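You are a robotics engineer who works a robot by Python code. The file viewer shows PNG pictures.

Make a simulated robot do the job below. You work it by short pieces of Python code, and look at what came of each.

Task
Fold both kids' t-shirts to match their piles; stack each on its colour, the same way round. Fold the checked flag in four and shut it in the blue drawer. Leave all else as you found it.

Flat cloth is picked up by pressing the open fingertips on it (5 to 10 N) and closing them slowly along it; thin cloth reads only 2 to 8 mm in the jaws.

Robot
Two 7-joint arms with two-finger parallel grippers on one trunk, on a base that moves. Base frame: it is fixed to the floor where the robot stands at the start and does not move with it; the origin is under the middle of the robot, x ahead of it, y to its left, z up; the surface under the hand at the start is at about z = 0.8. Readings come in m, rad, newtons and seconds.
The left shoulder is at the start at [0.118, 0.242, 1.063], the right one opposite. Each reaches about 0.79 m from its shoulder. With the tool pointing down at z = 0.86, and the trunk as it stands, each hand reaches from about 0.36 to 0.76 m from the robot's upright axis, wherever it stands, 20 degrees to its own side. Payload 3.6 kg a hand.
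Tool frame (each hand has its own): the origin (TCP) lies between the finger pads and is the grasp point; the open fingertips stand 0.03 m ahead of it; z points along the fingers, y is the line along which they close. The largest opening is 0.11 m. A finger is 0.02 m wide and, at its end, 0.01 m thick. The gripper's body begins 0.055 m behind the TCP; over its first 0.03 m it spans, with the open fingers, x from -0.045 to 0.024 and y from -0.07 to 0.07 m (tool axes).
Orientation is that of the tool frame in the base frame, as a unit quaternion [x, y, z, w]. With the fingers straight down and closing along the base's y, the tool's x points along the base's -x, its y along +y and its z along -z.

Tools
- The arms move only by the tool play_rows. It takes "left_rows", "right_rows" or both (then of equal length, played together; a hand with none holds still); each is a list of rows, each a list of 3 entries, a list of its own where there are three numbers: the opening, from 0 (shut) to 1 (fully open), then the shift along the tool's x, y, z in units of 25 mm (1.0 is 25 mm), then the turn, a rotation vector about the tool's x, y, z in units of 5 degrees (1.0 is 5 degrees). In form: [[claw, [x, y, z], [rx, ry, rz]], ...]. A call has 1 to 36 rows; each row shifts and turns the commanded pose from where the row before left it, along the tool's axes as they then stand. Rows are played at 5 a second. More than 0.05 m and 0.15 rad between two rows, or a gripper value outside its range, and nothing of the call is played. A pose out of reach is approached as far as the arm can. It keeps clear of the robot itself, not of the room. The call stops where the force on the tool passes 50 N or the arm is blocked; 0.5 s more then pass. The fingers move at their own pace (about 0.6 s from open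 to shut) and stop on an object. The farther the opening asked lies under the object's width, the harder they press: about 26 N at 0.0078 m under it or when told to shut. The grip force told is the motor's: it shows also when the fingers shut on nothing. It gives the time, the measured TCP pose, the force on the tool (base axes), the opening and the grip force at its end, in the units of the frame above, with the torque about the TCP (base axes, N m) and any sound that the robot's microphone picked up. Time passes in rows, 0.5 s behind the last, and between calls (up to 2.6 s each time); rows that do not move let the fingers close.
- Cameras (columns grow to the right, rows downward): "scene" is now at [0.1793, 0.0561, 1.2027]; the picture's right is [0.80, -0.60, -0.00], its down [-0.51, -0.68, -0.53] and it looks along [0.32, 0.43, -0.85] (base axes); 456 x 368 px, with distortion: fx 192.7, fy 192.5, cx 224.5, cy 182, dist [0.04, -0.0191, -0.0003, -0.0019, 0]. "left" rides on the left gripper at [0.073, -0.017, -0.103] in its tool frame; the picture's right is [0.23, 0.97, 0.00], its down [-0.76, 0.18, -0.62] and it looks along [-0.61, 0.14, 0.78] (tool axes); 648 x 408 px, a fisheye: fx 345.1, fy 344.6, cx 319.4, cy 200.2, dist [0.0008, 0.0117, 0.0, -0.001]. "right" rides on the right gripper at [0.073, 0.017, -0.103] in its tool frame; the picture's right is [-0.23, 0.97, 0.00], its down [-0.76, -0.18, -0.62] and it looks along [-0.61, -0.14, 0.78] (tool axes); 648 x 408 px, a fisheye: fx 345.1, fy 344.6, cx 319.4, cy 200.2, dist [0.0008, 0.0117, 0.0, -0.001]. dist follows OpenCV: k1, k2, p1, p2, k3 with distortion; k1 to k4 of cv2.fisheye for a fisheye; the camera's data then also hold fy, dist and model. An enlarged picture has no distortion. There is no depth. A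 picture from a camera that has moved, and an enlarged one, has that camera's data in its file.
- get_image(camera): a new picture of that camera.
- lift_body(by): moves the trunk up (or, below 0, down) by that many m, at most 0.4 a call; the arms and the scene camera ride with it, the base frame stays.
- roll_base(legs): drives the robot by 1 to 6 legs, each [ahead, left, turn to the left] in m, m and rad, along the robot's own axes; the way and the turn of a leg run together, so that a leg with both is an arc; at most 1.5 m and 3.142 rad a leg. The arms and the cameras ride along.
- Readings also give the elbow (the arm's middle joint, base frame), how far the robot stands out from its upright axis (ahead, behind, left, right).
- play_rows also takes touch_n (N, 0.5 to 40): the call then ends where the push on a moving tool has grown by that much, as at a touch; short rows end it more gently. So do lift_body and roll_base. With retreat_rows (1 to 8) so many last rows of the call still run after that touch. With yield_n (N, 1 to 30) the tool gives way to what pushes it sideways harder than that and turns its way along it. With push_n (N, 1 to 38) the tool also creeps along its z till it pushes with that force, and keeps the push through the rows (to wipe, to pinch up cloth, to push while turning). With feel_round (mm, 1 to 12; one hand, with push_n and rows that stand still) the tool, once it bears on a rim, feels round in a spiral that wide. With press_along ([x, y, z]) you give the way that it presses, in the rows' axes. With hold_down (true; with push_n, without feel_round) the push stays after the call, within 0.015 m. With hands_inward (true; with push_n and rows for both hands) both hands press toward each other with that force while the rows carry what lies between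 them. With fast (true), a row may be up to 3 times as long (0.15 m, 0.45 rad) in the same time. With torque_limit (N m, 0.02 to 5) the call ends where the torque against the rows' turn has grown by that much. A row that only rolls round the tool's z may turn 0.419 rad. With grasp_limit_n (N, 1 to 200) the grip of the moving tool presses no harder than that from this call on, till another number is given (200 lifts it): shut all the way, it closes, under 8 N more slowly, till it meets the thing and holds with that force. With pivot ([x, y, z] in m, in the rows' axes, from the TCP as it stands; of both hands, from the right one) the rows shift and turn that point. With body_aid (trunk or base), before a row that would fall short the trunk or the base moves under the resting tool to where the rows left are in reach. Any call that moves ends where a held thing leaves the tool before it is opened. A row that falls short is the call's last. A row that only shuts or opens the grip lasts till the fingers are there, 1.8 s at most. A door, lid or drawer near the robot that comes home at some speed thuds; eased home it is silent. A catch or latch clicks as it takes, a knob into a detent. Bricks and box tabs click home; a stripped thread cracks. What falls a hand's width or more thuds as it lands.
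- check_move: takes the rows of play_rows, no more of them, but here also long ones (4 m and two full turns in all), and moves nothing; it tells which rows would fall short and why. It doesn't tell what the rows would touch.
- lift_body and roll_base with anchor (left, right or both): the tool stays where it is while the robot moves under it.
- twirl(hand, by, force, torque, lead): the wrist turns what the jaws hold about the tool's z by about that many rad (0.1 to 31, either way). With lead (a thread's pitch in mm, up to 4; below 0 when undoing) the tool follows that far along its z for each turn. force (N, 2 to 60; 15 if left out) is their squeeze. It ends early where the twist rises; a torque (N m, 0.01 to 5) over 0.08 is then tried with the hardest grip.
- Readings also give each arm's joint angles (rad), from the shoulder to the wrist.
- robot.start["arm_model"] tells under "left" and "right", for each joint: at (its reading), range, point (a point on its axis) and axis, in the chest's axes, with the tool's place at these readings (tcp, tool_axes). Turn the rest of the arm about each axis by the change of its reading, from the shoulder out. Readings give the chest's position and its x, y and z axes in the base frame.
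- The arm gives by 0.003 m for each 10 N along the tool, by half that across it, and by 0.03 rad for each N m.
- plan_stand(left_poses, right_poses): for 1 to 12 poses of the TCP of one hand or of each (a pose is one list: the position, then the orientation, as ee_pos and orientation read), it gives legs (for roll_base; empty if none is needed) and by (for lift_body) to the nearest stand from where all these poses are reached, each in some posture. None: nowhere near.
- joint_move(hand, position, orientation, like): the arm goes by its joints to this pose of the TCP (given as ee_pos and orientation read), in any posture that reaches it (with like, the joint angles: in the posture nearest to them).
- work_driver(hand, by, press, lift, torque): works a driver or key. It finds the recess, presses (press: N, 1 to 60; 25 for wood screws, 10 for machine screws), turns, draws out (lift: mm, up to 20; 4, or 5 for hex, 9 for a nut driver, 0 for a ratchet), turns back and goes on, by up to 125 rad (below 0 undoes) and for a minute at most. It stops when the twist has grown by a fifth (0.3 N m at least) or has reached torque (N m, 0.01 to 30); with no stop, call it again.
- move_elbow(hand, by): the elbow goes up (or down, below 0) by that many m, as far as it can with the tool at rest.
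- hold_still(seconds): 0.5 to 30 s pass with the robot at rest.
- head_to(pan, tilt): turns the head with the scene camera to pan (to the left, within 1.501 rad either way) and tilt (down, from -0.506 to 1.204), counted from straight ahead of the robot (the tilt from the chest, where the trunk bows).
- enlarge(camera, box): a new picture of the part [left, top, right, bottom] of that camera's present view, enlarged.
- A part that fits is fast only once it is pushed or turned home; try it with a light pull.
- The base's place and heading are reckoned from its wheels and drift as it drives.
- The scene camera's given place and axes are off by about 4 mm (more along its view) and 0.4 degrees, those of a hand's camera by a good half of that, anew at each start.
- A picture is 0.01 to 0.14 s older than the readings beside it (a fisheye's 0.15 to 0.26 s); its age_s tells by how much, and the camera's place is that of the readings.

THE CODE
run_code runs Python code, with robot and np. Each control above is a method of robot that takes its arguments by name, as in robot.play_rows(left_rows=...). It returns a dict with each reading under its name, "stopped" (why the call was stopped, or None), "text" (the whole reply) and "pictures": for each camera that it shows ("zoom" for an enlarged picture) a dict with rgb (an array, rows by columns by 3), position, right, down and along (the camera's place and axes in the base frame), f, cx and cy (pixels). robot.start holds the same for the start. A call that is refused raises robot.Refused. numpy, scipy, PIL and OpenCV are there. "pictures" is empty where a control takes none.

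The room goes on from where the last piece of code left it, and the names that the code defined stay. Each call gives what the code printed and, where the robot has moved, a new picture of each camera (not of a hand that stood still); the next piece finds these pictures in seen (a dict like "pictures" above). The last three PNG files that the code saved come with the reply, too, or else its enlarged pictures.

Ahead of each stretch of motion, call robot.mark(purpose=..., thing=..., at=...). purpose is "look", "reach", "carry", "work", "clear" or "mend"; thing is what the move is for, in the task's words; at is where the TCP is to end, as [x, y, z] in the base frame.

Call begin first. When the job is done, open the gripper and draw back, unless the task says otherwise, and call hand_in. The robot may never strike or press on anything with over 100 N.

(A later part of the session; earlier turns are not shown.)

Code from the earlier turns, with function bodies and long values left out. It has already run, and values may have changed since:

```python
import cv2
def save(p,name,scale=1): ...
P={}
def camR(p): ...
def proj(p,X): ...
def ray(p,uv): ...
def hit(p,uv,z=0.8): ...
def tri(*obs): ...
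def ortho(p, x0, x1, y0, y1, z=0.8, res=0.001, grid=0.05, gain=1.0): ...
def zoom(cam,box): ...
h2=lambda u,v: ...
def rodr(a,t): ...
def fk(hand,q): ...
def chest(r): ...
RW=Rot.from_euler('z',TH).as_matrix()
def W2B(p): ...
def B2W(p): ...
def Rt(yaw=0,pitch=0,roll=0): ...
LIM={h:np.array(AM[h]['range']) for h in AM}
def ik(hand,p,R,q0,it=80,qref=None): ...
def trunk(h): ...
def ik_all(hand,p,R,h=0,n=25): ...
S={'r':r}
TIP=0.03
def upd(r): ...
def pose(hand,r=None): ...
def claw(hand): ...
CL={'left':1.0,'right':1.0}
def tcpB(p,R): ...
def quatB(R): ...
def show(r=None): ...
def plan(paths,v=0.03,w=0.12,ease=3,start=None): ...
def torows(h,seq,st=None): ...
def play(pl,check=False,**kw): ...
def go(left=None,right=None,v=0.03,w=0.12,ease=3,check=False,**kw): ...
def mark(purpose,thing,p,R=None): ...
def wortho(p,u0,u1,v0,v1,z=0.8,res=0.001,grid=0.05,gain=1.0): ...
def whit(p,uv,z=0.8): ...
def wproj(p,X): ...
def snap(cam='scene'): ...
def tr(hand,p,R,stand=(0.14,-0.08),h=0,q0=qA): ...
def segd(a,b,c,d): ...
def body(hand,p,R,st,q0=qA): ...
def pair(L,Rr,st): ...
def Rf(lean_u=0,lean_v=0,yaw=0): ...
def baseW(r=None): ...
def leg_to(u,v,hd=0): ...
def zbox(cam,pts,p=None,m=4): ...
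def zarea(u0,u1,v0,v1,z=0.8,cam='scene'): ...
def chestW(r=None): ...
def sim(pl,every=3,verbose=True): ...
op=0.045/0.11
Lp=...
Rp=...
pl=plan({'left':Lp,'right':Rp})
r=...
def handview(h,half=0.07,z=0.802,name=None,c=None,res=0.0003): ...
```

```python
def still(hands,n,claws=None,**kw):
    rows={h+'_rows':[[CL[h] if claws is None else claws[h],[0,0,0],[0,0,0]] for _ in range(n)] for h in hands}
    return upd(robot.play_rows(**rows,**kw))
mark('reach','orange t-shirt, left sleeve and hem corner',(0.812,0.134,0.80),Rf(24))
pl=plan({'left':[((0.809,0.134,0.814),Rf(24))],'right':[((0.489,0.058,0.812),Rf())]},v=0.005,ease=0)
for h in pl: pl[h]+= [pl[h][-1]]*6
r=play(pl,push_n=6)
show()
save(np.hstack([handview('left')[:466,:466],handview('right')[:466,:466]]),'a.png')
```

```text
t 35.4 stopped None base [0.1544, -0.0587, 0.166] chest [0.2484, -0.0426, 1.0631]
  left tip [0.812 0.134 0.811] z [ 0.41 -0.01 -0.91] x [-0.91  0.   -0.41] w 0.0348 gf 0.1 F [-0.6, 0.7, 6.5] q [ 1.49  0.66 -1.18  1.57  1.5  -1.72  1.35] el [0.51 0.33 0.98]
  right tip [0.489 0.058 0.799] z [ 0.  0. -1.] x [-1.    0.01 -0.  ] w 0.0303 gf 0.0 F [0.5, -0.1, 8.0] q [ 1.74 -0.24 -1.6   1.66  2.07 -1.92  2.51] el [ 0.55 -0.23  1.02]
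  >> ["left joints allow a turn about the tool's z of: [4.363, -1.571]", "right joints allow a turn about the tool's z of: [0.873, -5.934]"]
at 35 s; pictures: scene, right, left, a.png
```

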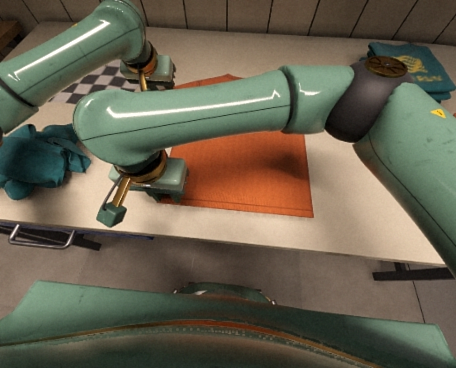

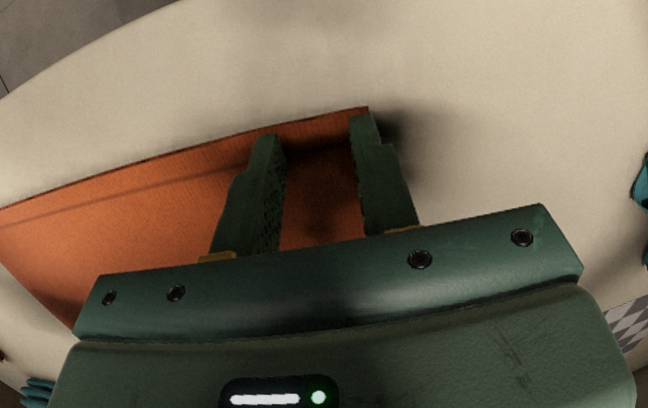

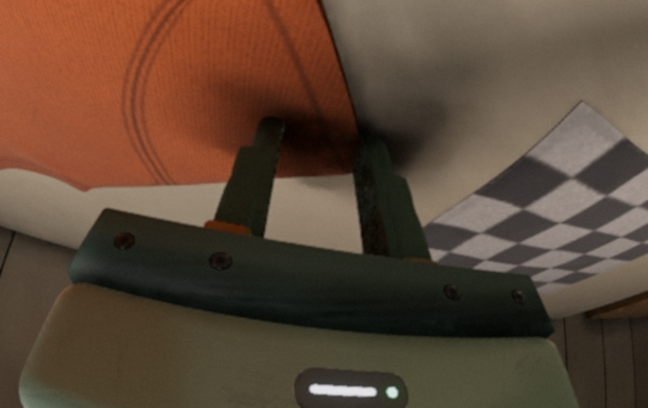

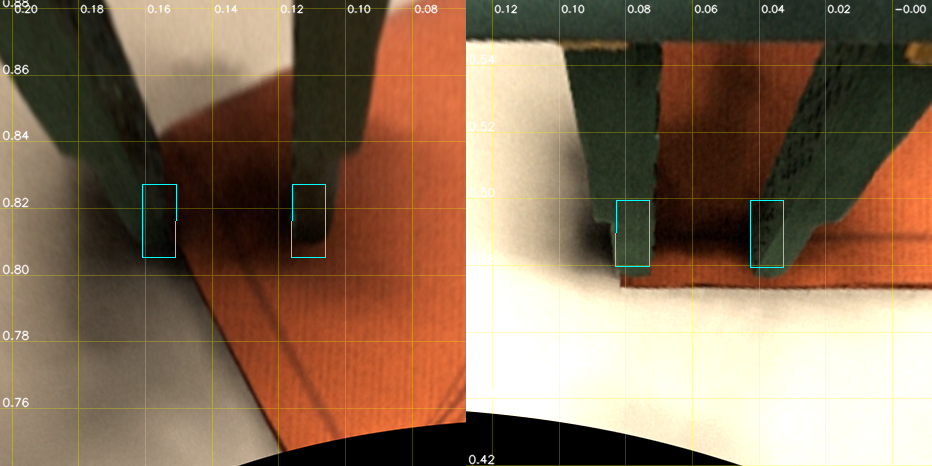

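```python
def pinch(sides,n=7,push=6,extra=2):
    "sides: {hand: k}; the hand shifts along its y by k * half the closed distance (k=+-1 keeps one finger still)"
    rows={}
    for h,k in sides.items():
        w0=S['r'][h+'_gripper_width']; ws=list(np.linspace(w0,0.012,n)[1:])+[0.0]; prev=w0; rr=[]
        for w in ws:
            eff=max(w,0.004); rr.append([float(w/0.11),[0,float(k*(prev-eff)/2/0.025),0],[0,0,0]]); prev=eff
        rr+= [[0,[0,0,0],[0,0,0]]]*extra
        rows[h+'_rows']=rr; CL[h]=0.0
    return upd(robot.play_rows(**rows,push_n=push))
mark('reach','orange t-shirt, pinch sleeve and hem corner',(0.812,0.119,0.81),Rf(24))
r=pinch({'left':-1,'right':-1},n=6); show()
```

```text
t 37.4 stopped None base [0.1544, -0.0587, 0.166] chest [0.2485, -0.0423, 1.063]
  left tip [0.812 0.119 0.811] z [ 0.41 -0.   -0.91] x [-0.91  0.   -0.41] w 0.0036 gf 5.4 F [0.5, 1.7, 6.7] q [ 1.5   0.63 -1.19  1.56  1.5  -1.74  1.39] el [0.51 0.32 0.98]
  right tip [0.489 0.046 0.799] z [-0. -0. -1.] x [-1.    0.01  0.  ] w 0.0039 gf 26.4 F [-0.2, 1.0, 5.5] q [ 1.74 -0.2  -1.61  1.7   2.08 -1.91  2.52] el [ 0.56 -0.24  1.02]
  >> ["left joints allow a turn about the tool's z of: [4.363, -1.571]", "right joints allow a turn about the tool's z of: [1.047, -5.934]"]
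at 37 s; pictures: scene, right, left
```

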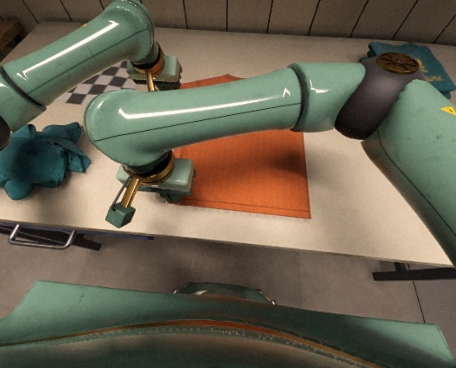

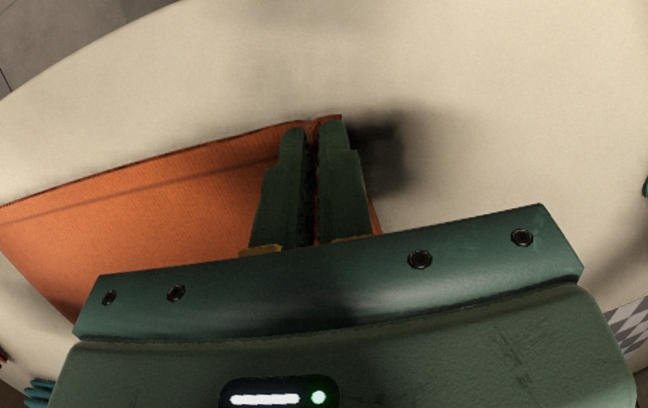

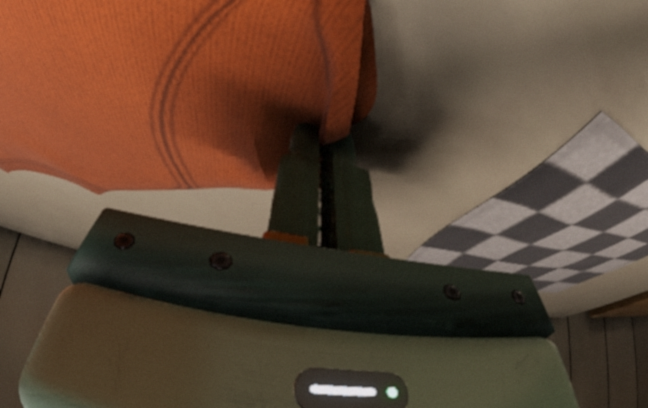

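```python
a=wortho(P['s7'],0.42,0.96,-0.38,0.21,z=0.801,res=0.001); b=wortho(seen['scene'],0.42,0.96,-0.38,0.21,z=0.801,res=0.001)
save(np.hstack([a,b]),'a.png')
save(np.hstack([zoom('left',[230,40,430,240])['rgb'],zoom('right',[220,60,420,260])['rgb']]),'b.png')
```

```text
at 37 s; pictures: a.png, b.png
```

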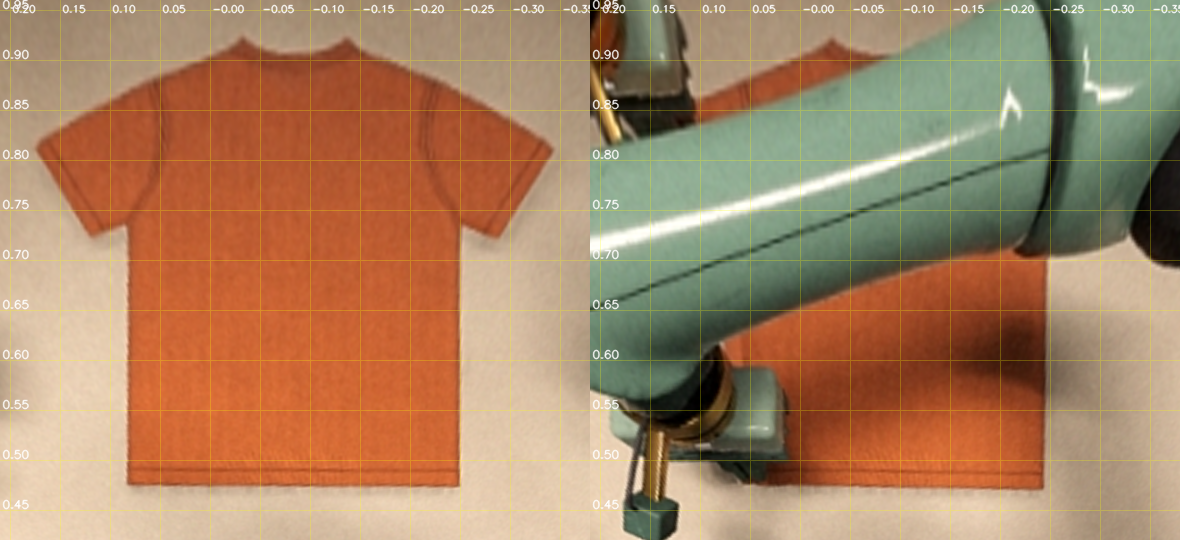

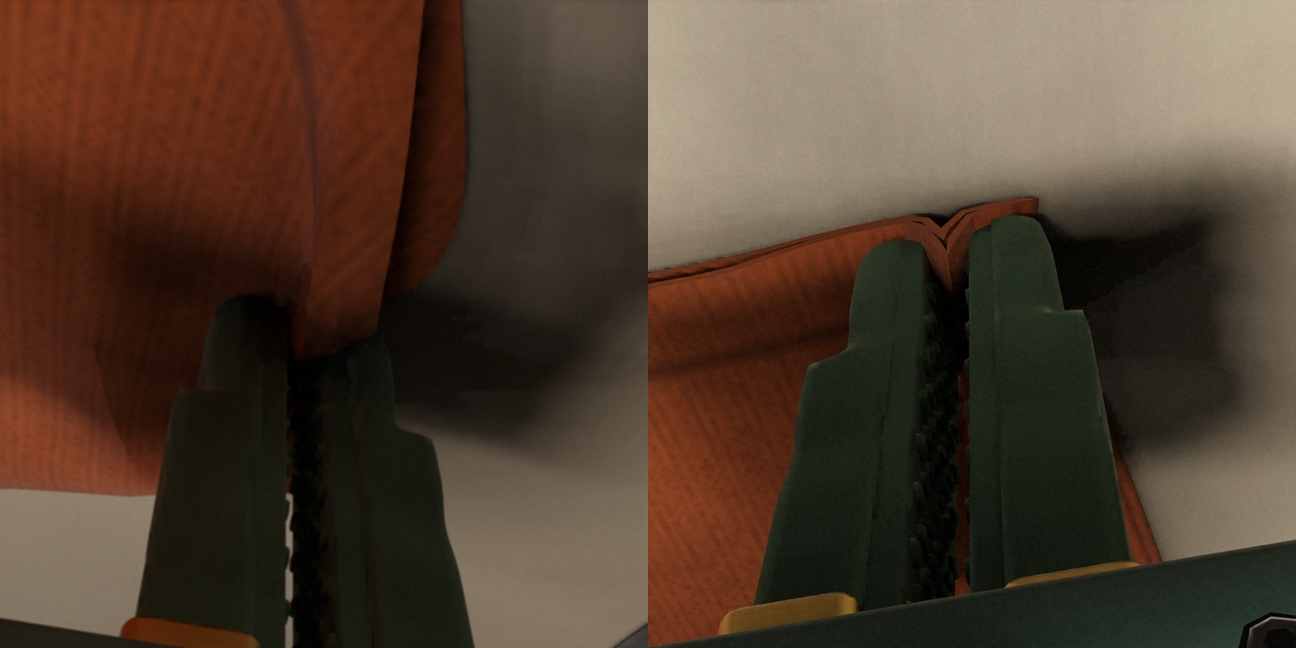

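```python
mark('work','orange t-shirt, fold left side in',(0.812,-0.102,0.826),Rf(24,26))
Lp=[((0.812,0.072,0.868),Rf(24,3)),((0.812,0.005,0.910),Rf(24,12)),((0.812,-0.06,0.872),Rf(24,21)),((0.812,-0.102,0.828),Rf(24,26))]
Rp=[((0.489,0.030,0.823),Rf(0,5)),((0.489,0.006,0.838),Rf(0,17)),((0.489,-0.014,0.829),Rf(0,29)),((0.489,-0.023,0.815),Rf(0,36))]
pl=plan({'left':Lp,'right':Rp},v=0.018); sim(pl); c=play(pl,check=True)
if 'every row' in c['text']:
    r=play(pl); show()
    save(np.hstack([handview('left',0.12,z=0.812,res=0.0005)[:480,:480],handview('right',0.12,z=0.805,res=0.0005)[:480,:480]]),'a.png')
    save(wortho(snap(),0.42,0.96,-0.38,0.21,z=0.801,res=0.001),'b.png')
```

```text
{'e': 0.0, 'cl': 0.039, 'ch': 1.0, 'mg': 0.103, 'reach': 0.583} {'left': array([ 1.72, -0.3 , -1.51,  0.71,  1.51, -2.05,  1.58]), 'right': array([ 1.29,  0.42, -1.3 ,  2.31,  1.53, -1.54,  2.19])}
check 20 rows: every row is in reach
t 42.6 stopped None base [0.1544, -0.0587, 0.166] chest [0.2499, -0.0421, 1.0622]
  left tip [ 0.812 -0.103  0.824] z [ 0.4   0.4  -0.82] x [-0.92  0.17 -0.36] w 0.0036 gf 5.4 F [0.6, 0.2, 0.0] q [ 1.73 -0.31 -1.52  0.68  1.52 -2.04  1.57] el [0.54 0.03 1.02]
  right tip [ 0.489 -0.024  0.813] z [ 0.    0.59 -0.81] x [-1.   -0.   -0.01] w 0.0039 gf 25.9 F [1.2, -1.2, 1.3] q [ 1.29  0.42 -1.31  2.31  1.52 -1.54  2.19] el [ 0.51 -0.43  0.9 ]
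  >> ["left joints allow a turn about the tool's z of: [4.538, -1.396]", "right joints allow a turn about the tool's z of: [0.698, -5.236]"]
at 43 s; pictures: scene, right, left, a.png, b.png
```

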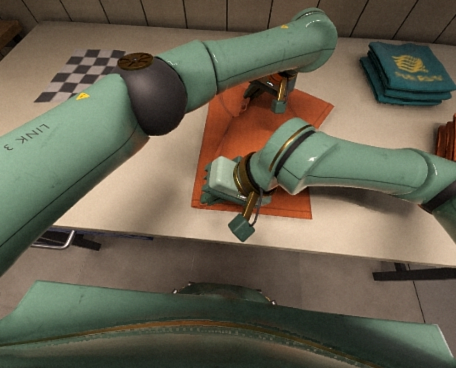

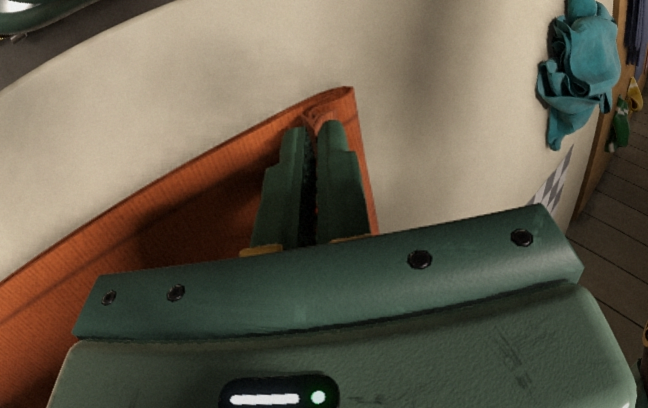

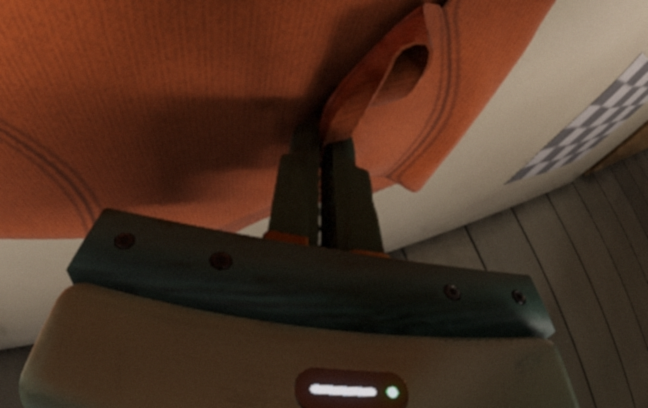

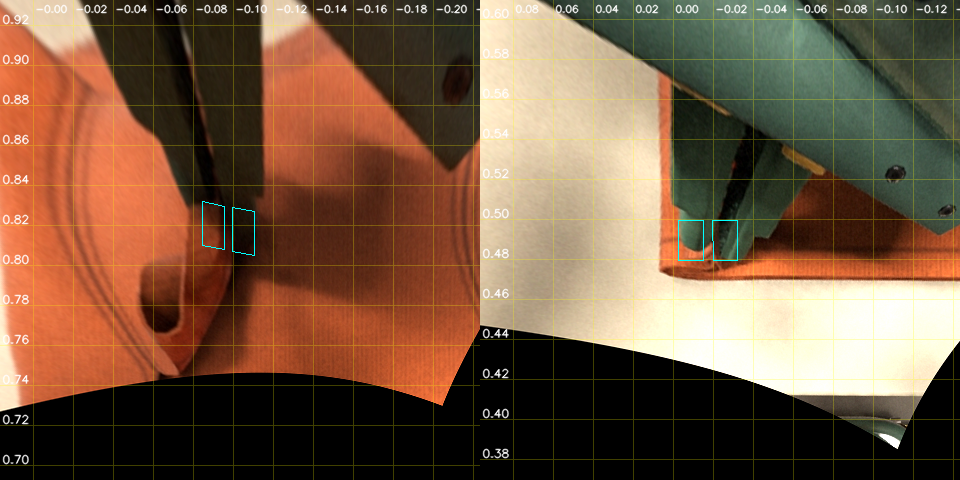

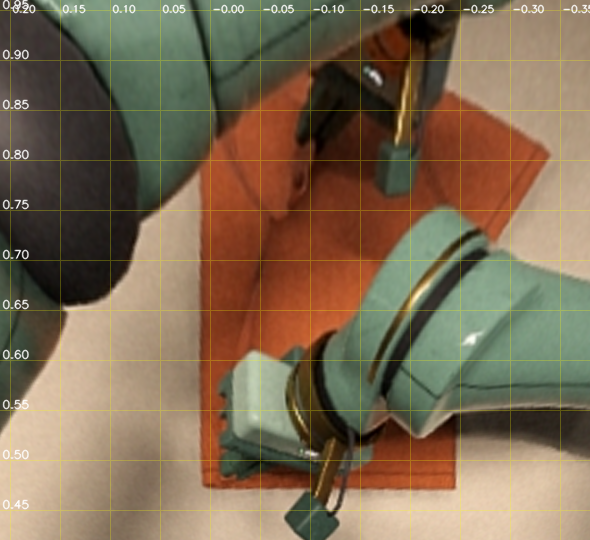

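```python
mark('clear','orange t-shirt, let go of left side',(0.79,-0.155,0.85),Rf(28,22))
pl=plan({'left':[((0.812,-0.103,0.828),Rf(24,26),0.018/0.11)],'right':[((0.489,-0.021,0.818),Rf(0,36),0.018/0.11)]},v=0.003,ease=0)
for h in pl: pl[h]=[(a[0],a[1],0.018/0.11) for a in pl[h]]+[pl[h][-1]]
st={h:pl[h][-1] for h in pl}
p2=plan({'left':[((0.808,-0.135,0.829),Rf(27,22)),((0.795,-0.16,0.85),Rf(30,16))],'right':[((0.489,-0.05,0.819),Rf(0,36)),((0.485,-0.08,0.84),Rf(0,32))]},v=0.012,ease=2,start=st)
for h in pl: pl[h]+=p2[h]
sim(pl); c=play(pl,check=True)
if 'every row' in c['text']:
    r=play(pl); show()
    save(wortho(snap(),0.42,0.96,-0.38,0.21,z=0.801,res=0.001),'b.png')
```

```text
{'e': 0.0, 'cl': 0.038, 'ch': 1.0, 'mg': 0.071, 'reach': 0.584} {'left': array([ 1.75, -0.28, -1.49,  0.9 ,  1.49, -1.98,  1.74]), 'right': array([ 1.4 ,  0.58, -1.26,  2.44,  1.72, -1.59,  2.23])}
check 11 rows: every row is in reach
t 45.3 stopped None base [0.1544, -0.0587, 0.166] chest [0.2499, -0.0421, 1.0621]
  left tip [ 0.795 -0.16   0.85 ] z [ 0.5   0.24 -0.83] x [-0.87  0.14 -0.48] w 0.0177 gf 0.0 F [1.0, 0.0, -0.4] q [ 1.75 -0.28 -1.48  0.9   1.49 -2.    1.74] el [0.55 0.04 1.03]
  right tip [ 0.485 -0.08   0.84 ] z [ 0.    0.53 -0.85] x [-1. -0. -0.] w 0.0177 gf 0.0 F [0.6, -1.1, 0.7] q [ 1.42  0.58 -1.28  2.44  1.72 -1.58  2.23] el [ 0.51 -0.47  0.95]
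  >> ["left joints allow a turn about the tool's z of: [4.712, -1.222]", "right joints allow a turn about the tool's z of: [0.698, -5.585]"]
at 45 s; pictures: scene, right, left, b.png
```

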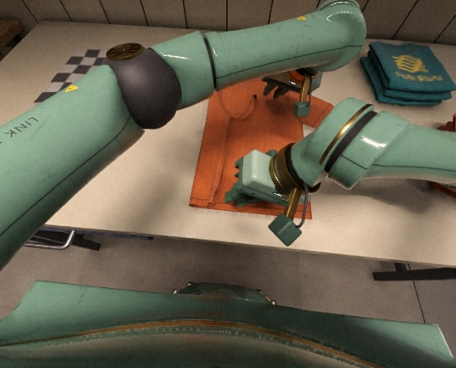

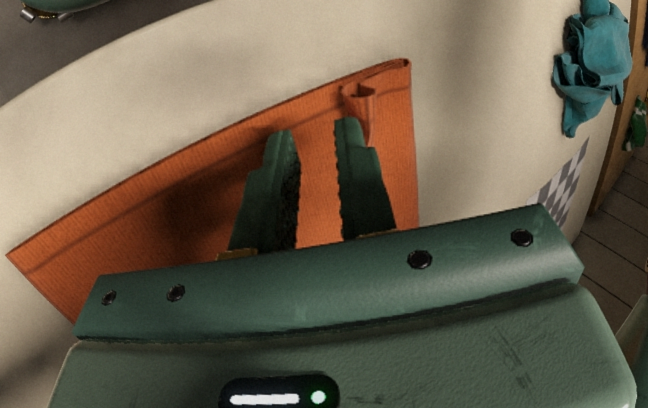

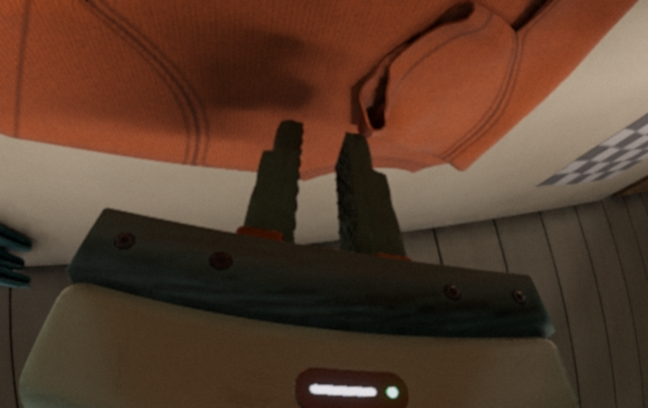

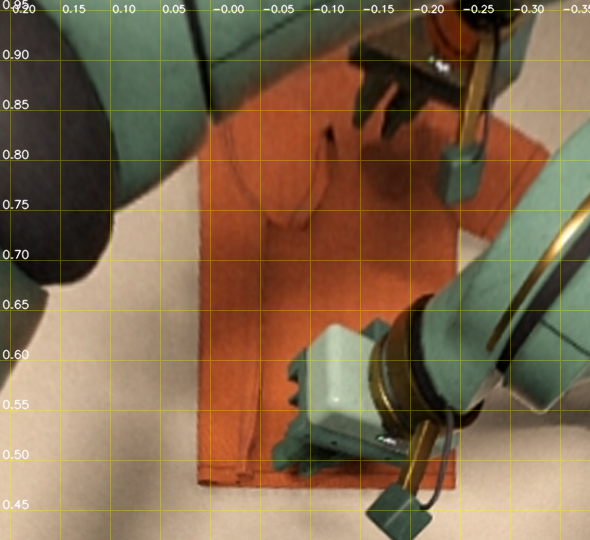

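```python
save(np.hstack([zoom('left',[320,0,540,200])['rgb'][:580],zoom('right',[290,30,450,190])['rgb'][:580]]),'a.png')
z=zarea(0.44,0.94,-0.2,0.05); save(z,'b.png',2)
```

```text
at 45 s; pictures: a.png, b.png
```

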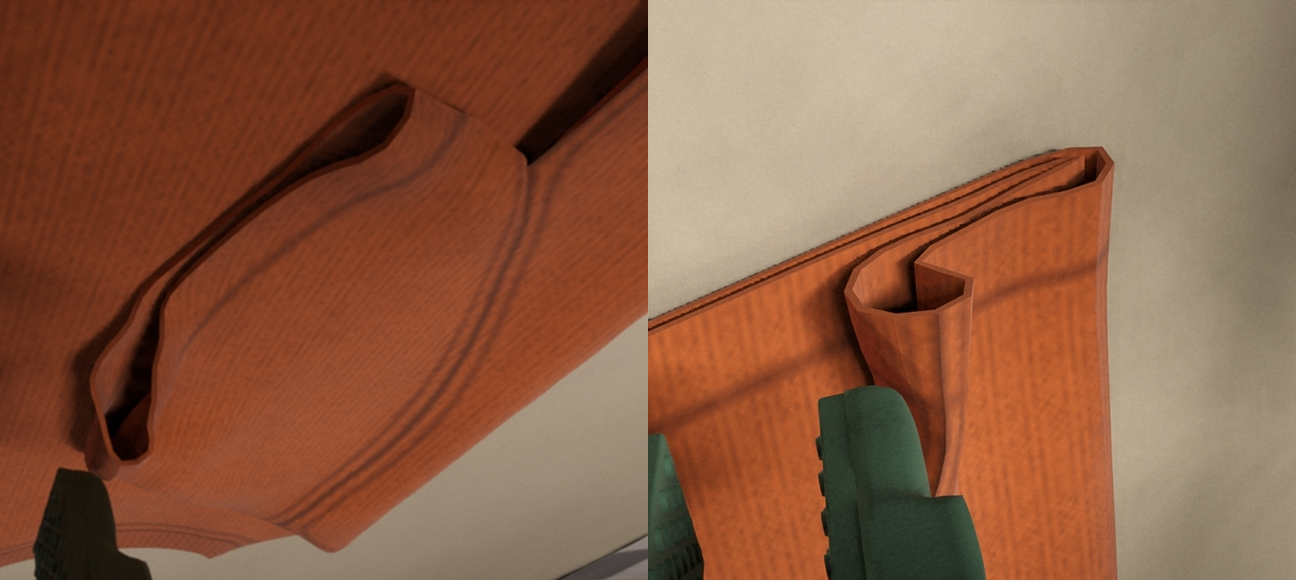

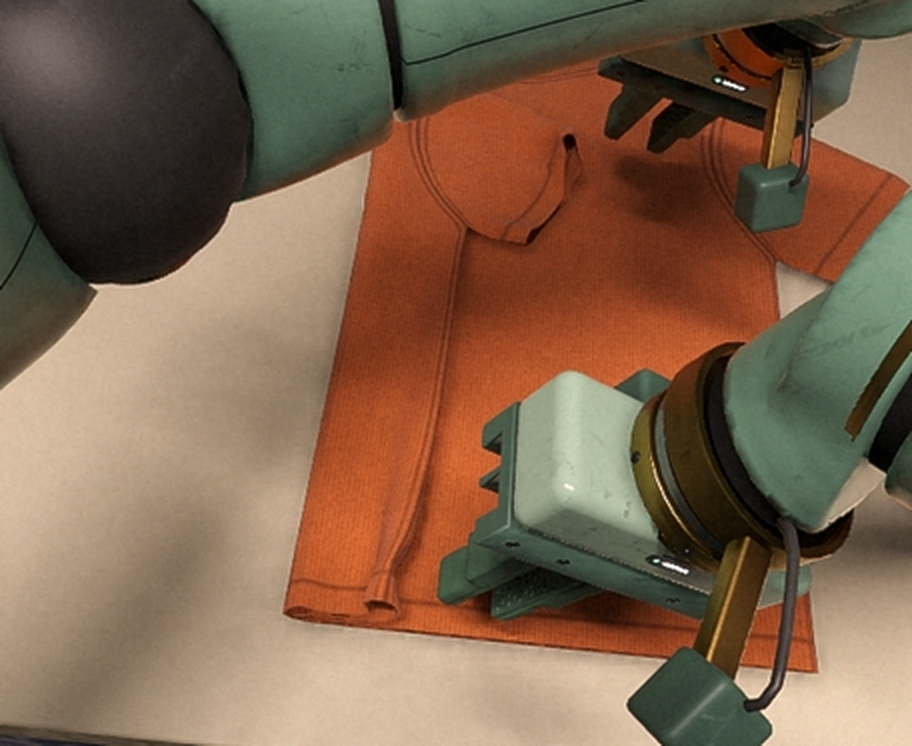

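```python
mark('work','orange t-shirt, smooth the folded side',(0.82,-0.165,0.822),Rf(28,6))
cw=0.012/0.11
Lp=[((0.815,-0.10,0.858),Rf(26,8),cw),((0.822,-0.072,0.835),Rf(26,6)),((0.822,-0.085,0.821),Rf(26,6)),((0.822,-0.125,0.820),Rf(27,6)),((0.822,-0.168,0.819),Rf(29,6)),((0.80,-0.175,0.85),Rf(30,6))]
Rp=[((0.484,-0.025,0.845),Rf(0,14),cw),((0.484,0.012,0.827),Rf(0,8)),((0.484,0.0,0.809),Rf(0,8)),((0.484,-0.035,0.808),Rf(0,8)),((0.484,-0.075,0.807),Rf(0,8)),((0.484,-0.09,0.84),Rf(0,8))]
pl=plan({'left':Lp,'right':Rp},v=0.015); sim(pl); c=play(pl,check=True)
if 'every row' in c['text']:
    r=play(pl); show()
    z=zarea(0.44,0.94,-0.2,0.05); save(z,'b.png',2)
```

```text
{'e': 0.0, 'cl': 0.041, 'ch': 1.0, 'mg': 0.083, 'reach': 0.575} {'left': array([ 1.72, -0.22, -1.4 ,  0.97,  1.42, -1.87,  1.73]), 'right': array([ 1.78,  0.33, -1.5 ,  2.28,  2.08, -1.84,  2.52])}
check 20 rows: every row is in reach
t 49.6 stopped None base [0.1544, -0.0587, 0.166] chest [0.2502, -0.0423, 1.0616]
  left tip [ 0.8   -0.174  0.85 ] z [ 0.5   0.09 -0.86] x [-0.87  0.05 -0.49] w 0.0117 gf 0.0 F [0.8, -0.3, 0.0] q [ 1.72 -0.22 -1.4   0.98  1.43 -1.87  1.73] el [0.55 0.06 1.02]
  right tip [ 0.484 -0.09   0.84 ] z [-0.    0.14 -0.99] x [-1.  0.  0.] w 0.0117 gf 0.1 F [0.9, -0.3, -0.1] q [ 1.79  0.33 -1.51  2.28  2.07 -1.82  2.52] el [ 0.56 -0.4   1.04]
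  >> ["left joints allow a turn about the tool's z of: [4.712, -1.222]", "right joints allow a turn about the tool's z of: [0.524, -6.109]"]
at 50 s; pictures: scene, right, left, b.png
```

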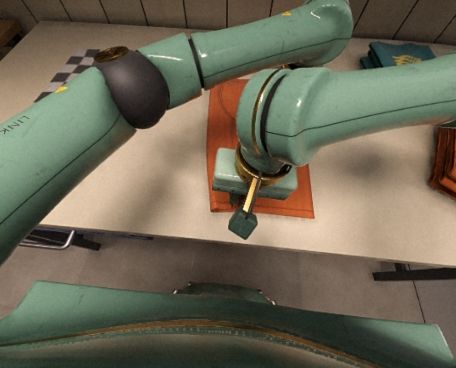

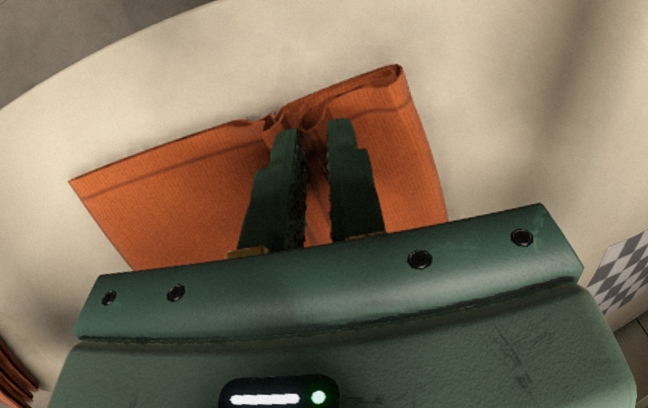

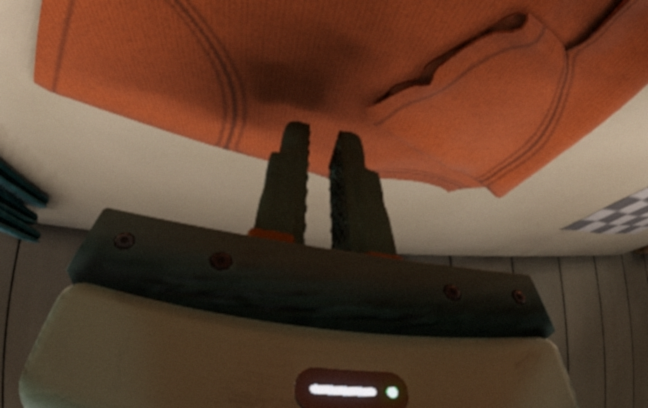

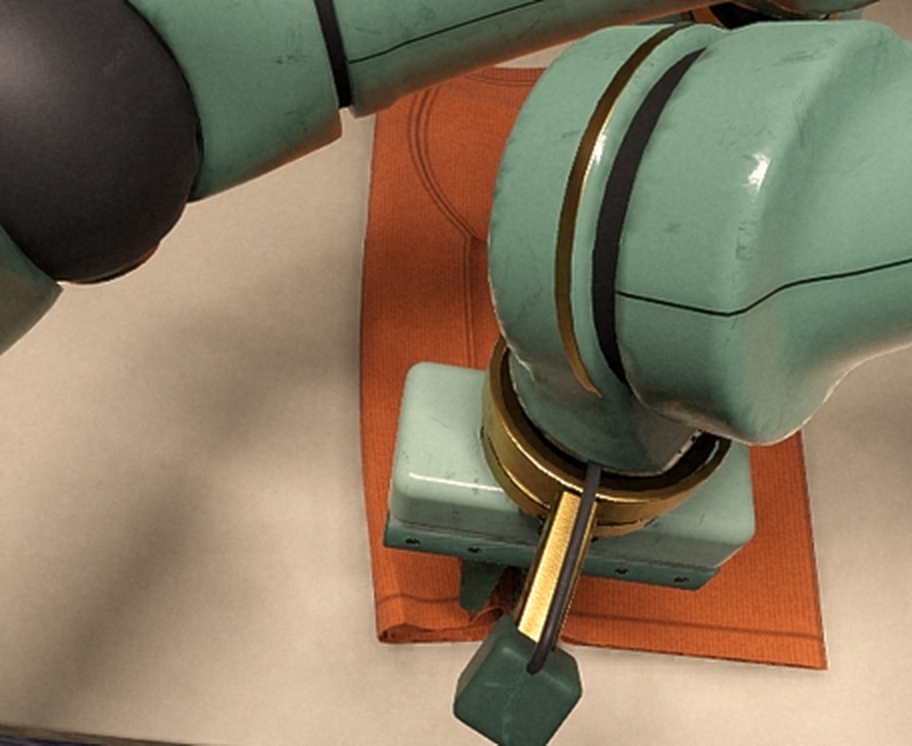

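```python
z=zoom('right',[200,40,460,200]); save(z,'a.png',1.5)
save(handview('right',0.18,z=0.803,res=0.0005,c=(0.6,-0.1)),'b.png')
save(wortho(snap(),0.42,0.96,-0.38,0.21,z=0.801,res=0.001),'c.png')
```

```text
at 50 s; pictures: a.png, b.png, c.png
```

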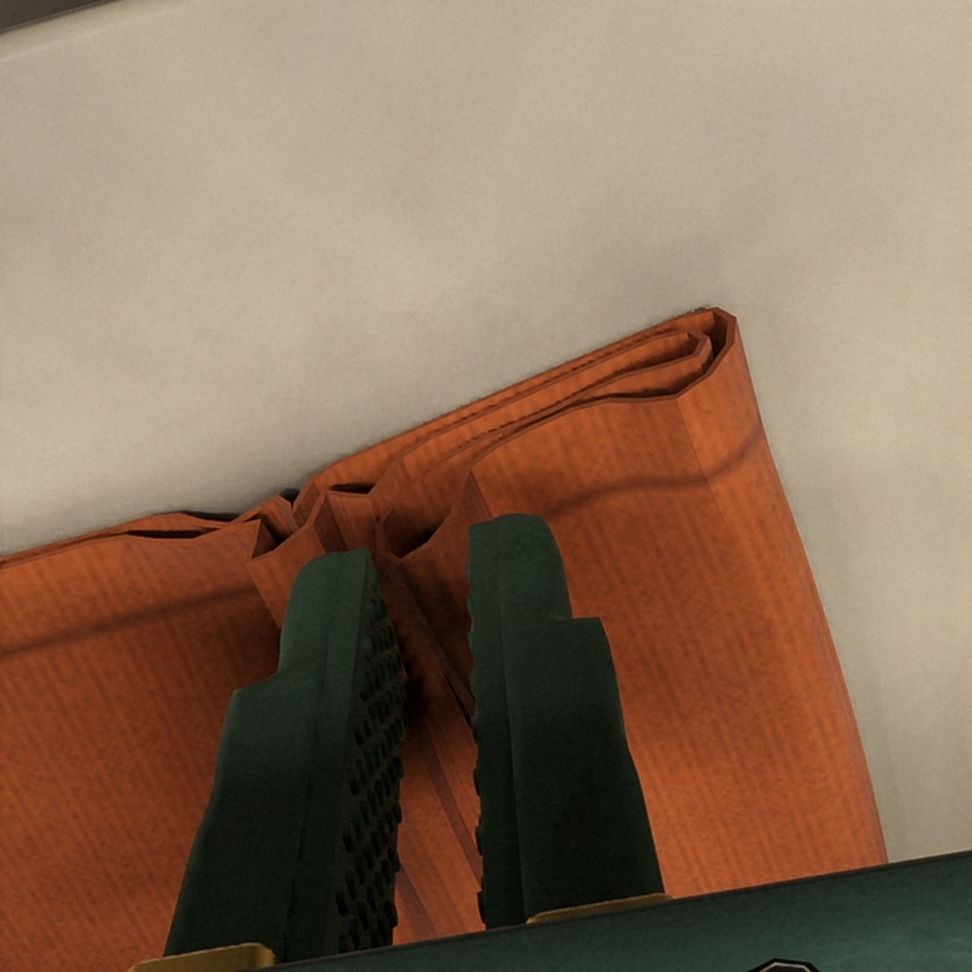

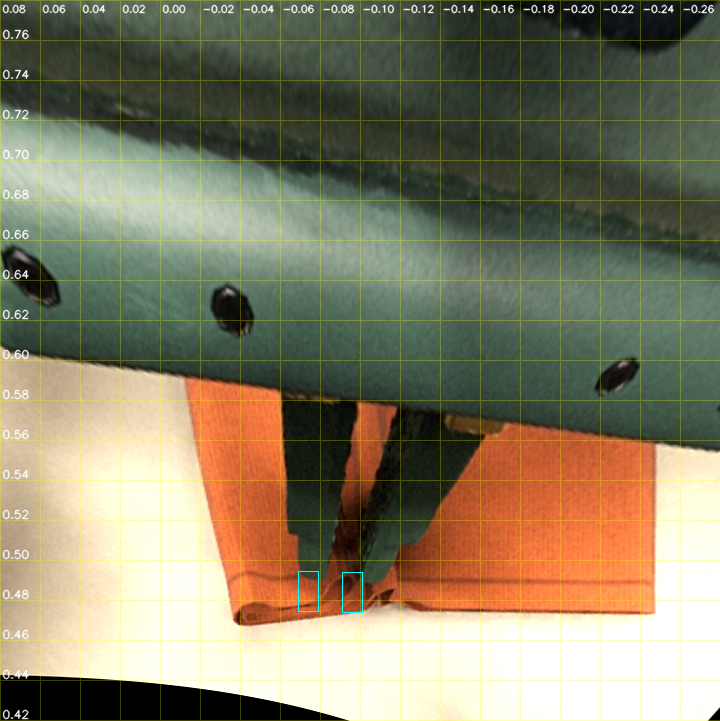

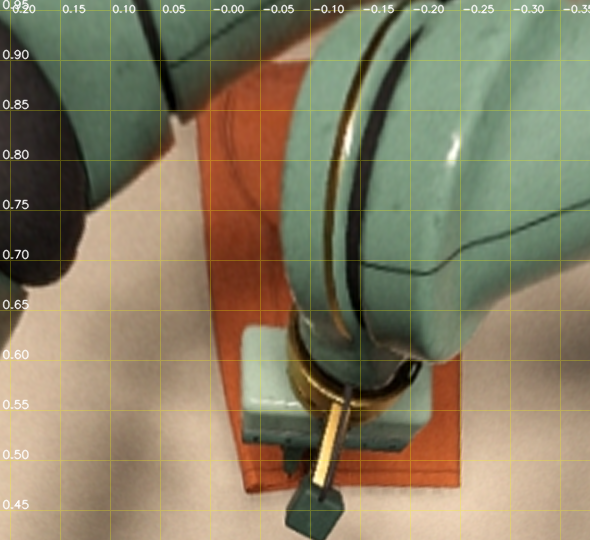

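```python
mark('mend','orange t-shirt, pull the hem flat',(0.489,-0.056,0.808))
cw=0.012/0.11
Lp=[((0.76,-0.10,0.885),Rf(20,0),cw),((0.60,-0.03,0.875),Rf(6,0)),((0.489,-0.056,0.845),Rf()),((0.489,-0.056,0.822),Rf())]
Rp=[((0.484,-0.18,0.86),Rf(),cw),((0.489,-0.228,0.85),Rf()),((0.489,-0.228,0.835),Rf()),((0.489,-0.228,0.812),Rf())]
pl=plan({'left':Lp,'right':Rp},v=0.035); sim(pl,1); c=play(pl,check=True)
if 'every row' in c['text']:
    r=play(pl); show()
    save(np.hstack([handview('left',0.1,z=0.808,res=0.0004)[:500,:500],handview('right',0.1,z=0.80,res=0.0004)[:500,:500]]),'a.png')
```

```text
{'e': 0.0, 'cl': 0.003, 'ch': 1.0, 'mg': 0.033, 'reach': 0.553} {'left': array([ 1.73,  0.3 , -1.52,  2.24,  2.17, -2.03,  2.61]), 'right': array([ 1.75,  0.75, -1.57,  2.48,  2.1 , -1.94,  2.35])}
check 15 rows: every row is in reach
t 53.1 stopped None base [0.1544, -0.0587, 0.166] chest [0.2496, -0.0425, 1.0631]
  left tip [ 0.489 -0.057  0.821] z [ 0.01 -0.   -1.  ] x [-1.    0.   -0.01] w 0.0117 gf 0.0 F [0.4, -0.1, 0.3] q [ 1.76  0.3  -1.55  2.24  2.14 -1.98  2.59] el [0.56 0.22 1.03]
  right tip [ 0.489 -0.228  0.812] z [-0. -0. -1.] x [-1. -0.  0.] w 0.0117 gf 0.1 F [0.2, 0.0, -0.4] q [ 1.74  0.75 -1.56  2.47  2.1  -1.95  2.36] el [ 0.5  -0.52  1.03]
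  >> ["left joints allow a turn about the tool's z of: [6.109, -1.745]", "right joints allow a turn about the tool's z of: [0.698, -5.934]"]
at 53 s; pictures: scene, right, left, a.png
```

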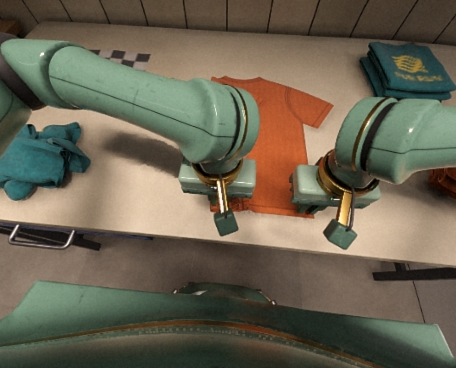

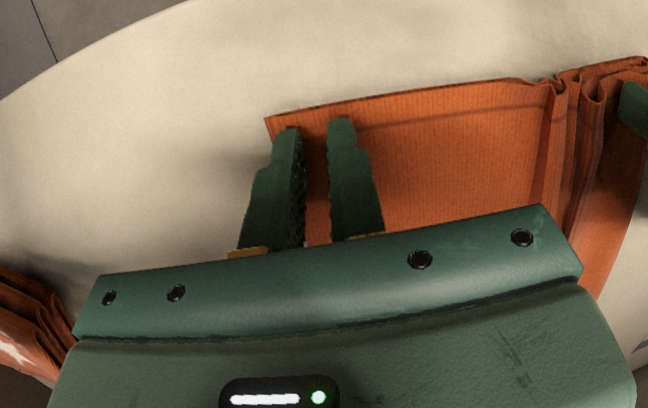

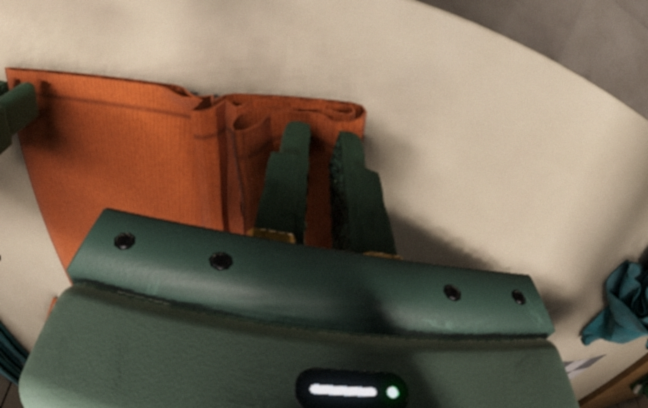

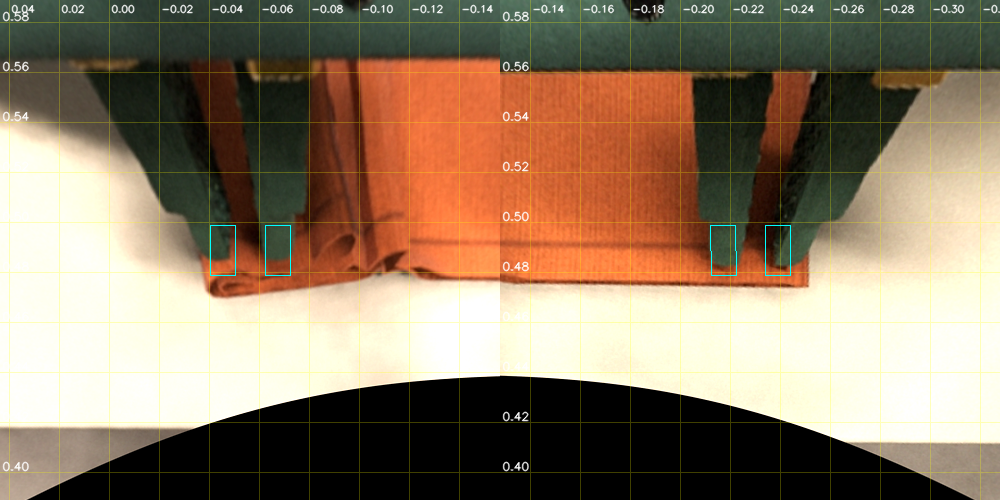

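```python
mark('mend','orange t-shirt, pull the hem flat',(0.492,-0.011,0.808))
pl_,Rl=pose('left'); pr_,Rr=pose('right')
n0=6
pl={'left':[(pl_,Rl,CL['left'])]*n0,'right':[(pr_,Rr,CL['right'])]*n0}
p2=plan({'left':[(pl_+[0.003,0.046,0],None)],'right':[(pr_,None)]},v=0.008,ease=2)
for h in pl: pl[h]=pl[h]+p2[h]
r=play(pl,push_n=3); show()
save(np.hstack([handview('left',0.1,z=0.808,res=0.0004)[:500,:500],handview('right',0.1,z=0.80,res=0.0004)[:500,:500]]),'a.png')
save(wortho(snap(),0.42,0.96,-0.38,0.21,z=0.801,res=0.001),'c.png')
```

```text
t 56.2 stopped None base [0.1544, -0.0587, 0.166] chest [0.2495, -0.0425, 1.0631]
  left tip [ 0.492 -0.011  0.808] z [ 0.01 -0.   -1.  ] x [-1.    0.   -0.01] w 0.0117 gf 0.1 F [0.7, -0.3, 0.5] q [ 1.73  0.47 -1.57  2.35  2.09 -1.97  2.51] el [0.55 0.27 1.02]
  right tip [ 0.488 -0.228  0.8  ] z [-0. -0. -1.] x [-1. -0.  0.] w 0.0117 gf 0.1 F [-0.3, -0.3, 2.3] q [ 1.7   0.75 -1.58  2.47  2.05 -1.94  2.35] el [ 0.5  -0.52  1.02]
  >> ["left joints allow a turn about the tool's z of: [5.934, -0.524]", "right joints allow a turn about the tool's z of: [0.698, -5.76]"]
at 56 s; pictures: scene, right, left, a.png, c.png
```

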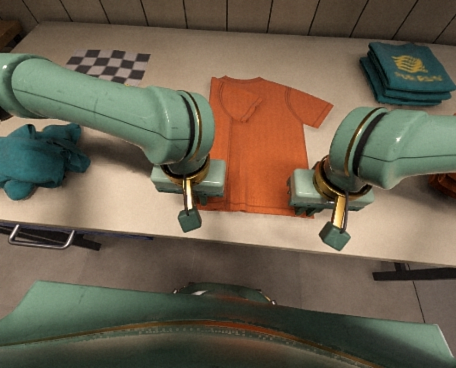

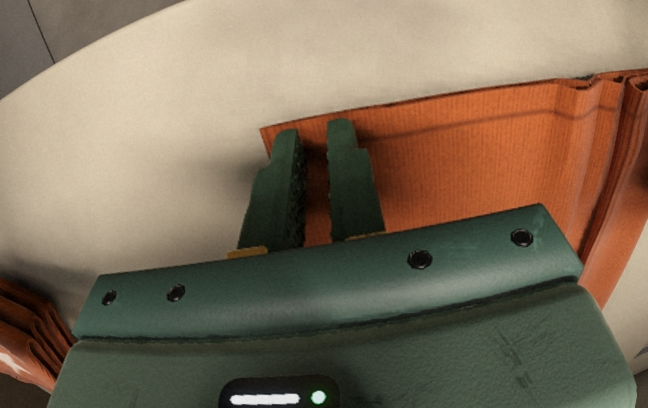

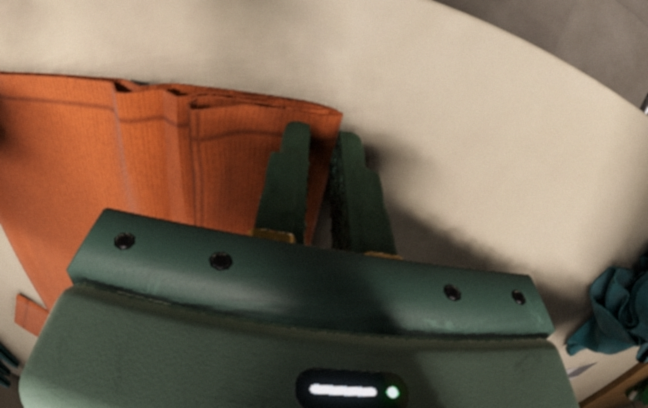

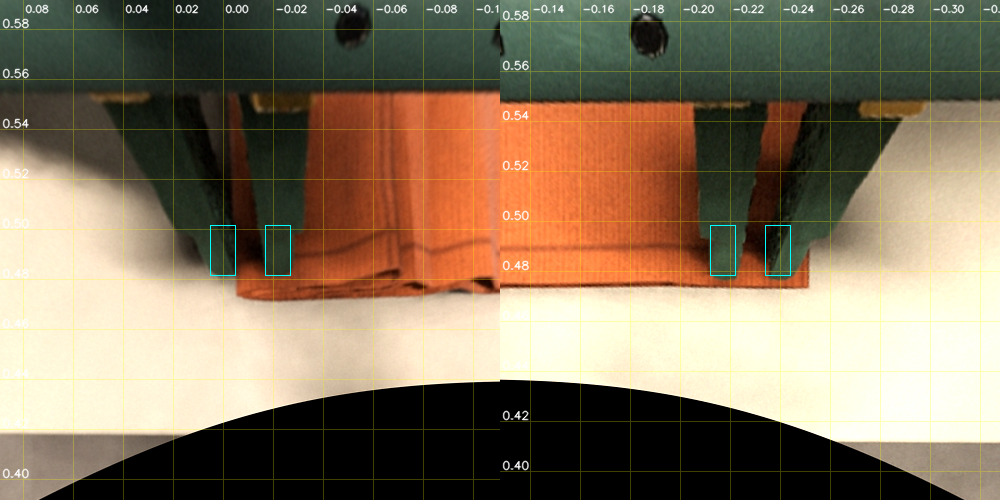

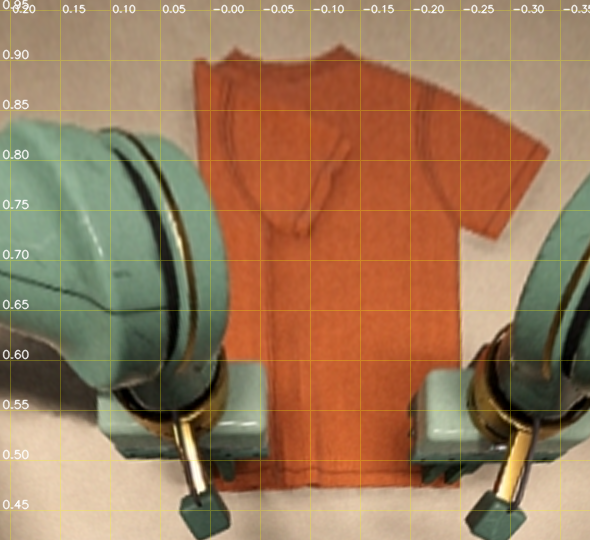

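```python
mark('mend','orange t-shirt, pull the hem flat',(0.493,0.006,0.807))
pl_,Rl=pose('left'); pr_,Rr=pose('right')
n0=3
pl={'left':[(pl_,Rl,CL['left'])]*n0,'right':[(pr_,Rr,CL['right'])]*n0}
p2=plan({'left':[(pl_+[0.002,0.018,0],None)],'right':[(pr_,None)]},v=0.005,ease=1)
for h in pl: pl[h]=pl[h]+p2[h]
r=play(pl,push_n=6); show()
save(np.hstack([handview('left',0.1,z=0.808,res=0.0004)[:500,:500],handview('right',0.1,z=0.80,res=0.0004)[:500,:500]]),'a.png')
save(wortho(snap(),0.42,0.96,-0.38,0.21,z=0.801,res=0.001),'c.png')
```

```text
t 58.2 stopped None base [0.1544, -0.0587, 0.166] chest [0.249, -0.0427, 1.063]
  left tip [0.494 0.007 0.806] z [ 0.01 -0.   -1.  ] x [-1.    0.   -0.01] w 0.012 gf 1.1 F [0.4, -2.0, 5.8] q [ 1.72  0.54 -1.57  2.38  2.07 -1.96  2.47] el [0.54 0.29 1.02]
  right tip [ 0.488 -0.228  0.799] z [-0. -0. -1.] x [-1. -0.  0.] w 0.0117 gf 0.0 F [-0.8, 0.0, 6.2] q [ 1.7   0.75 -1.58  2.46  2.05 -1.94  2.34] el [ 0.5  -0.52  1.02]
  >> ["left joints allow a turn about the tool's z of: [5.934, -0.698]", "right joints allow a turn about the tool's z of: [0.698, -5.76]"]
at 58 s; pictures: scene, left, a.png, c.png
```

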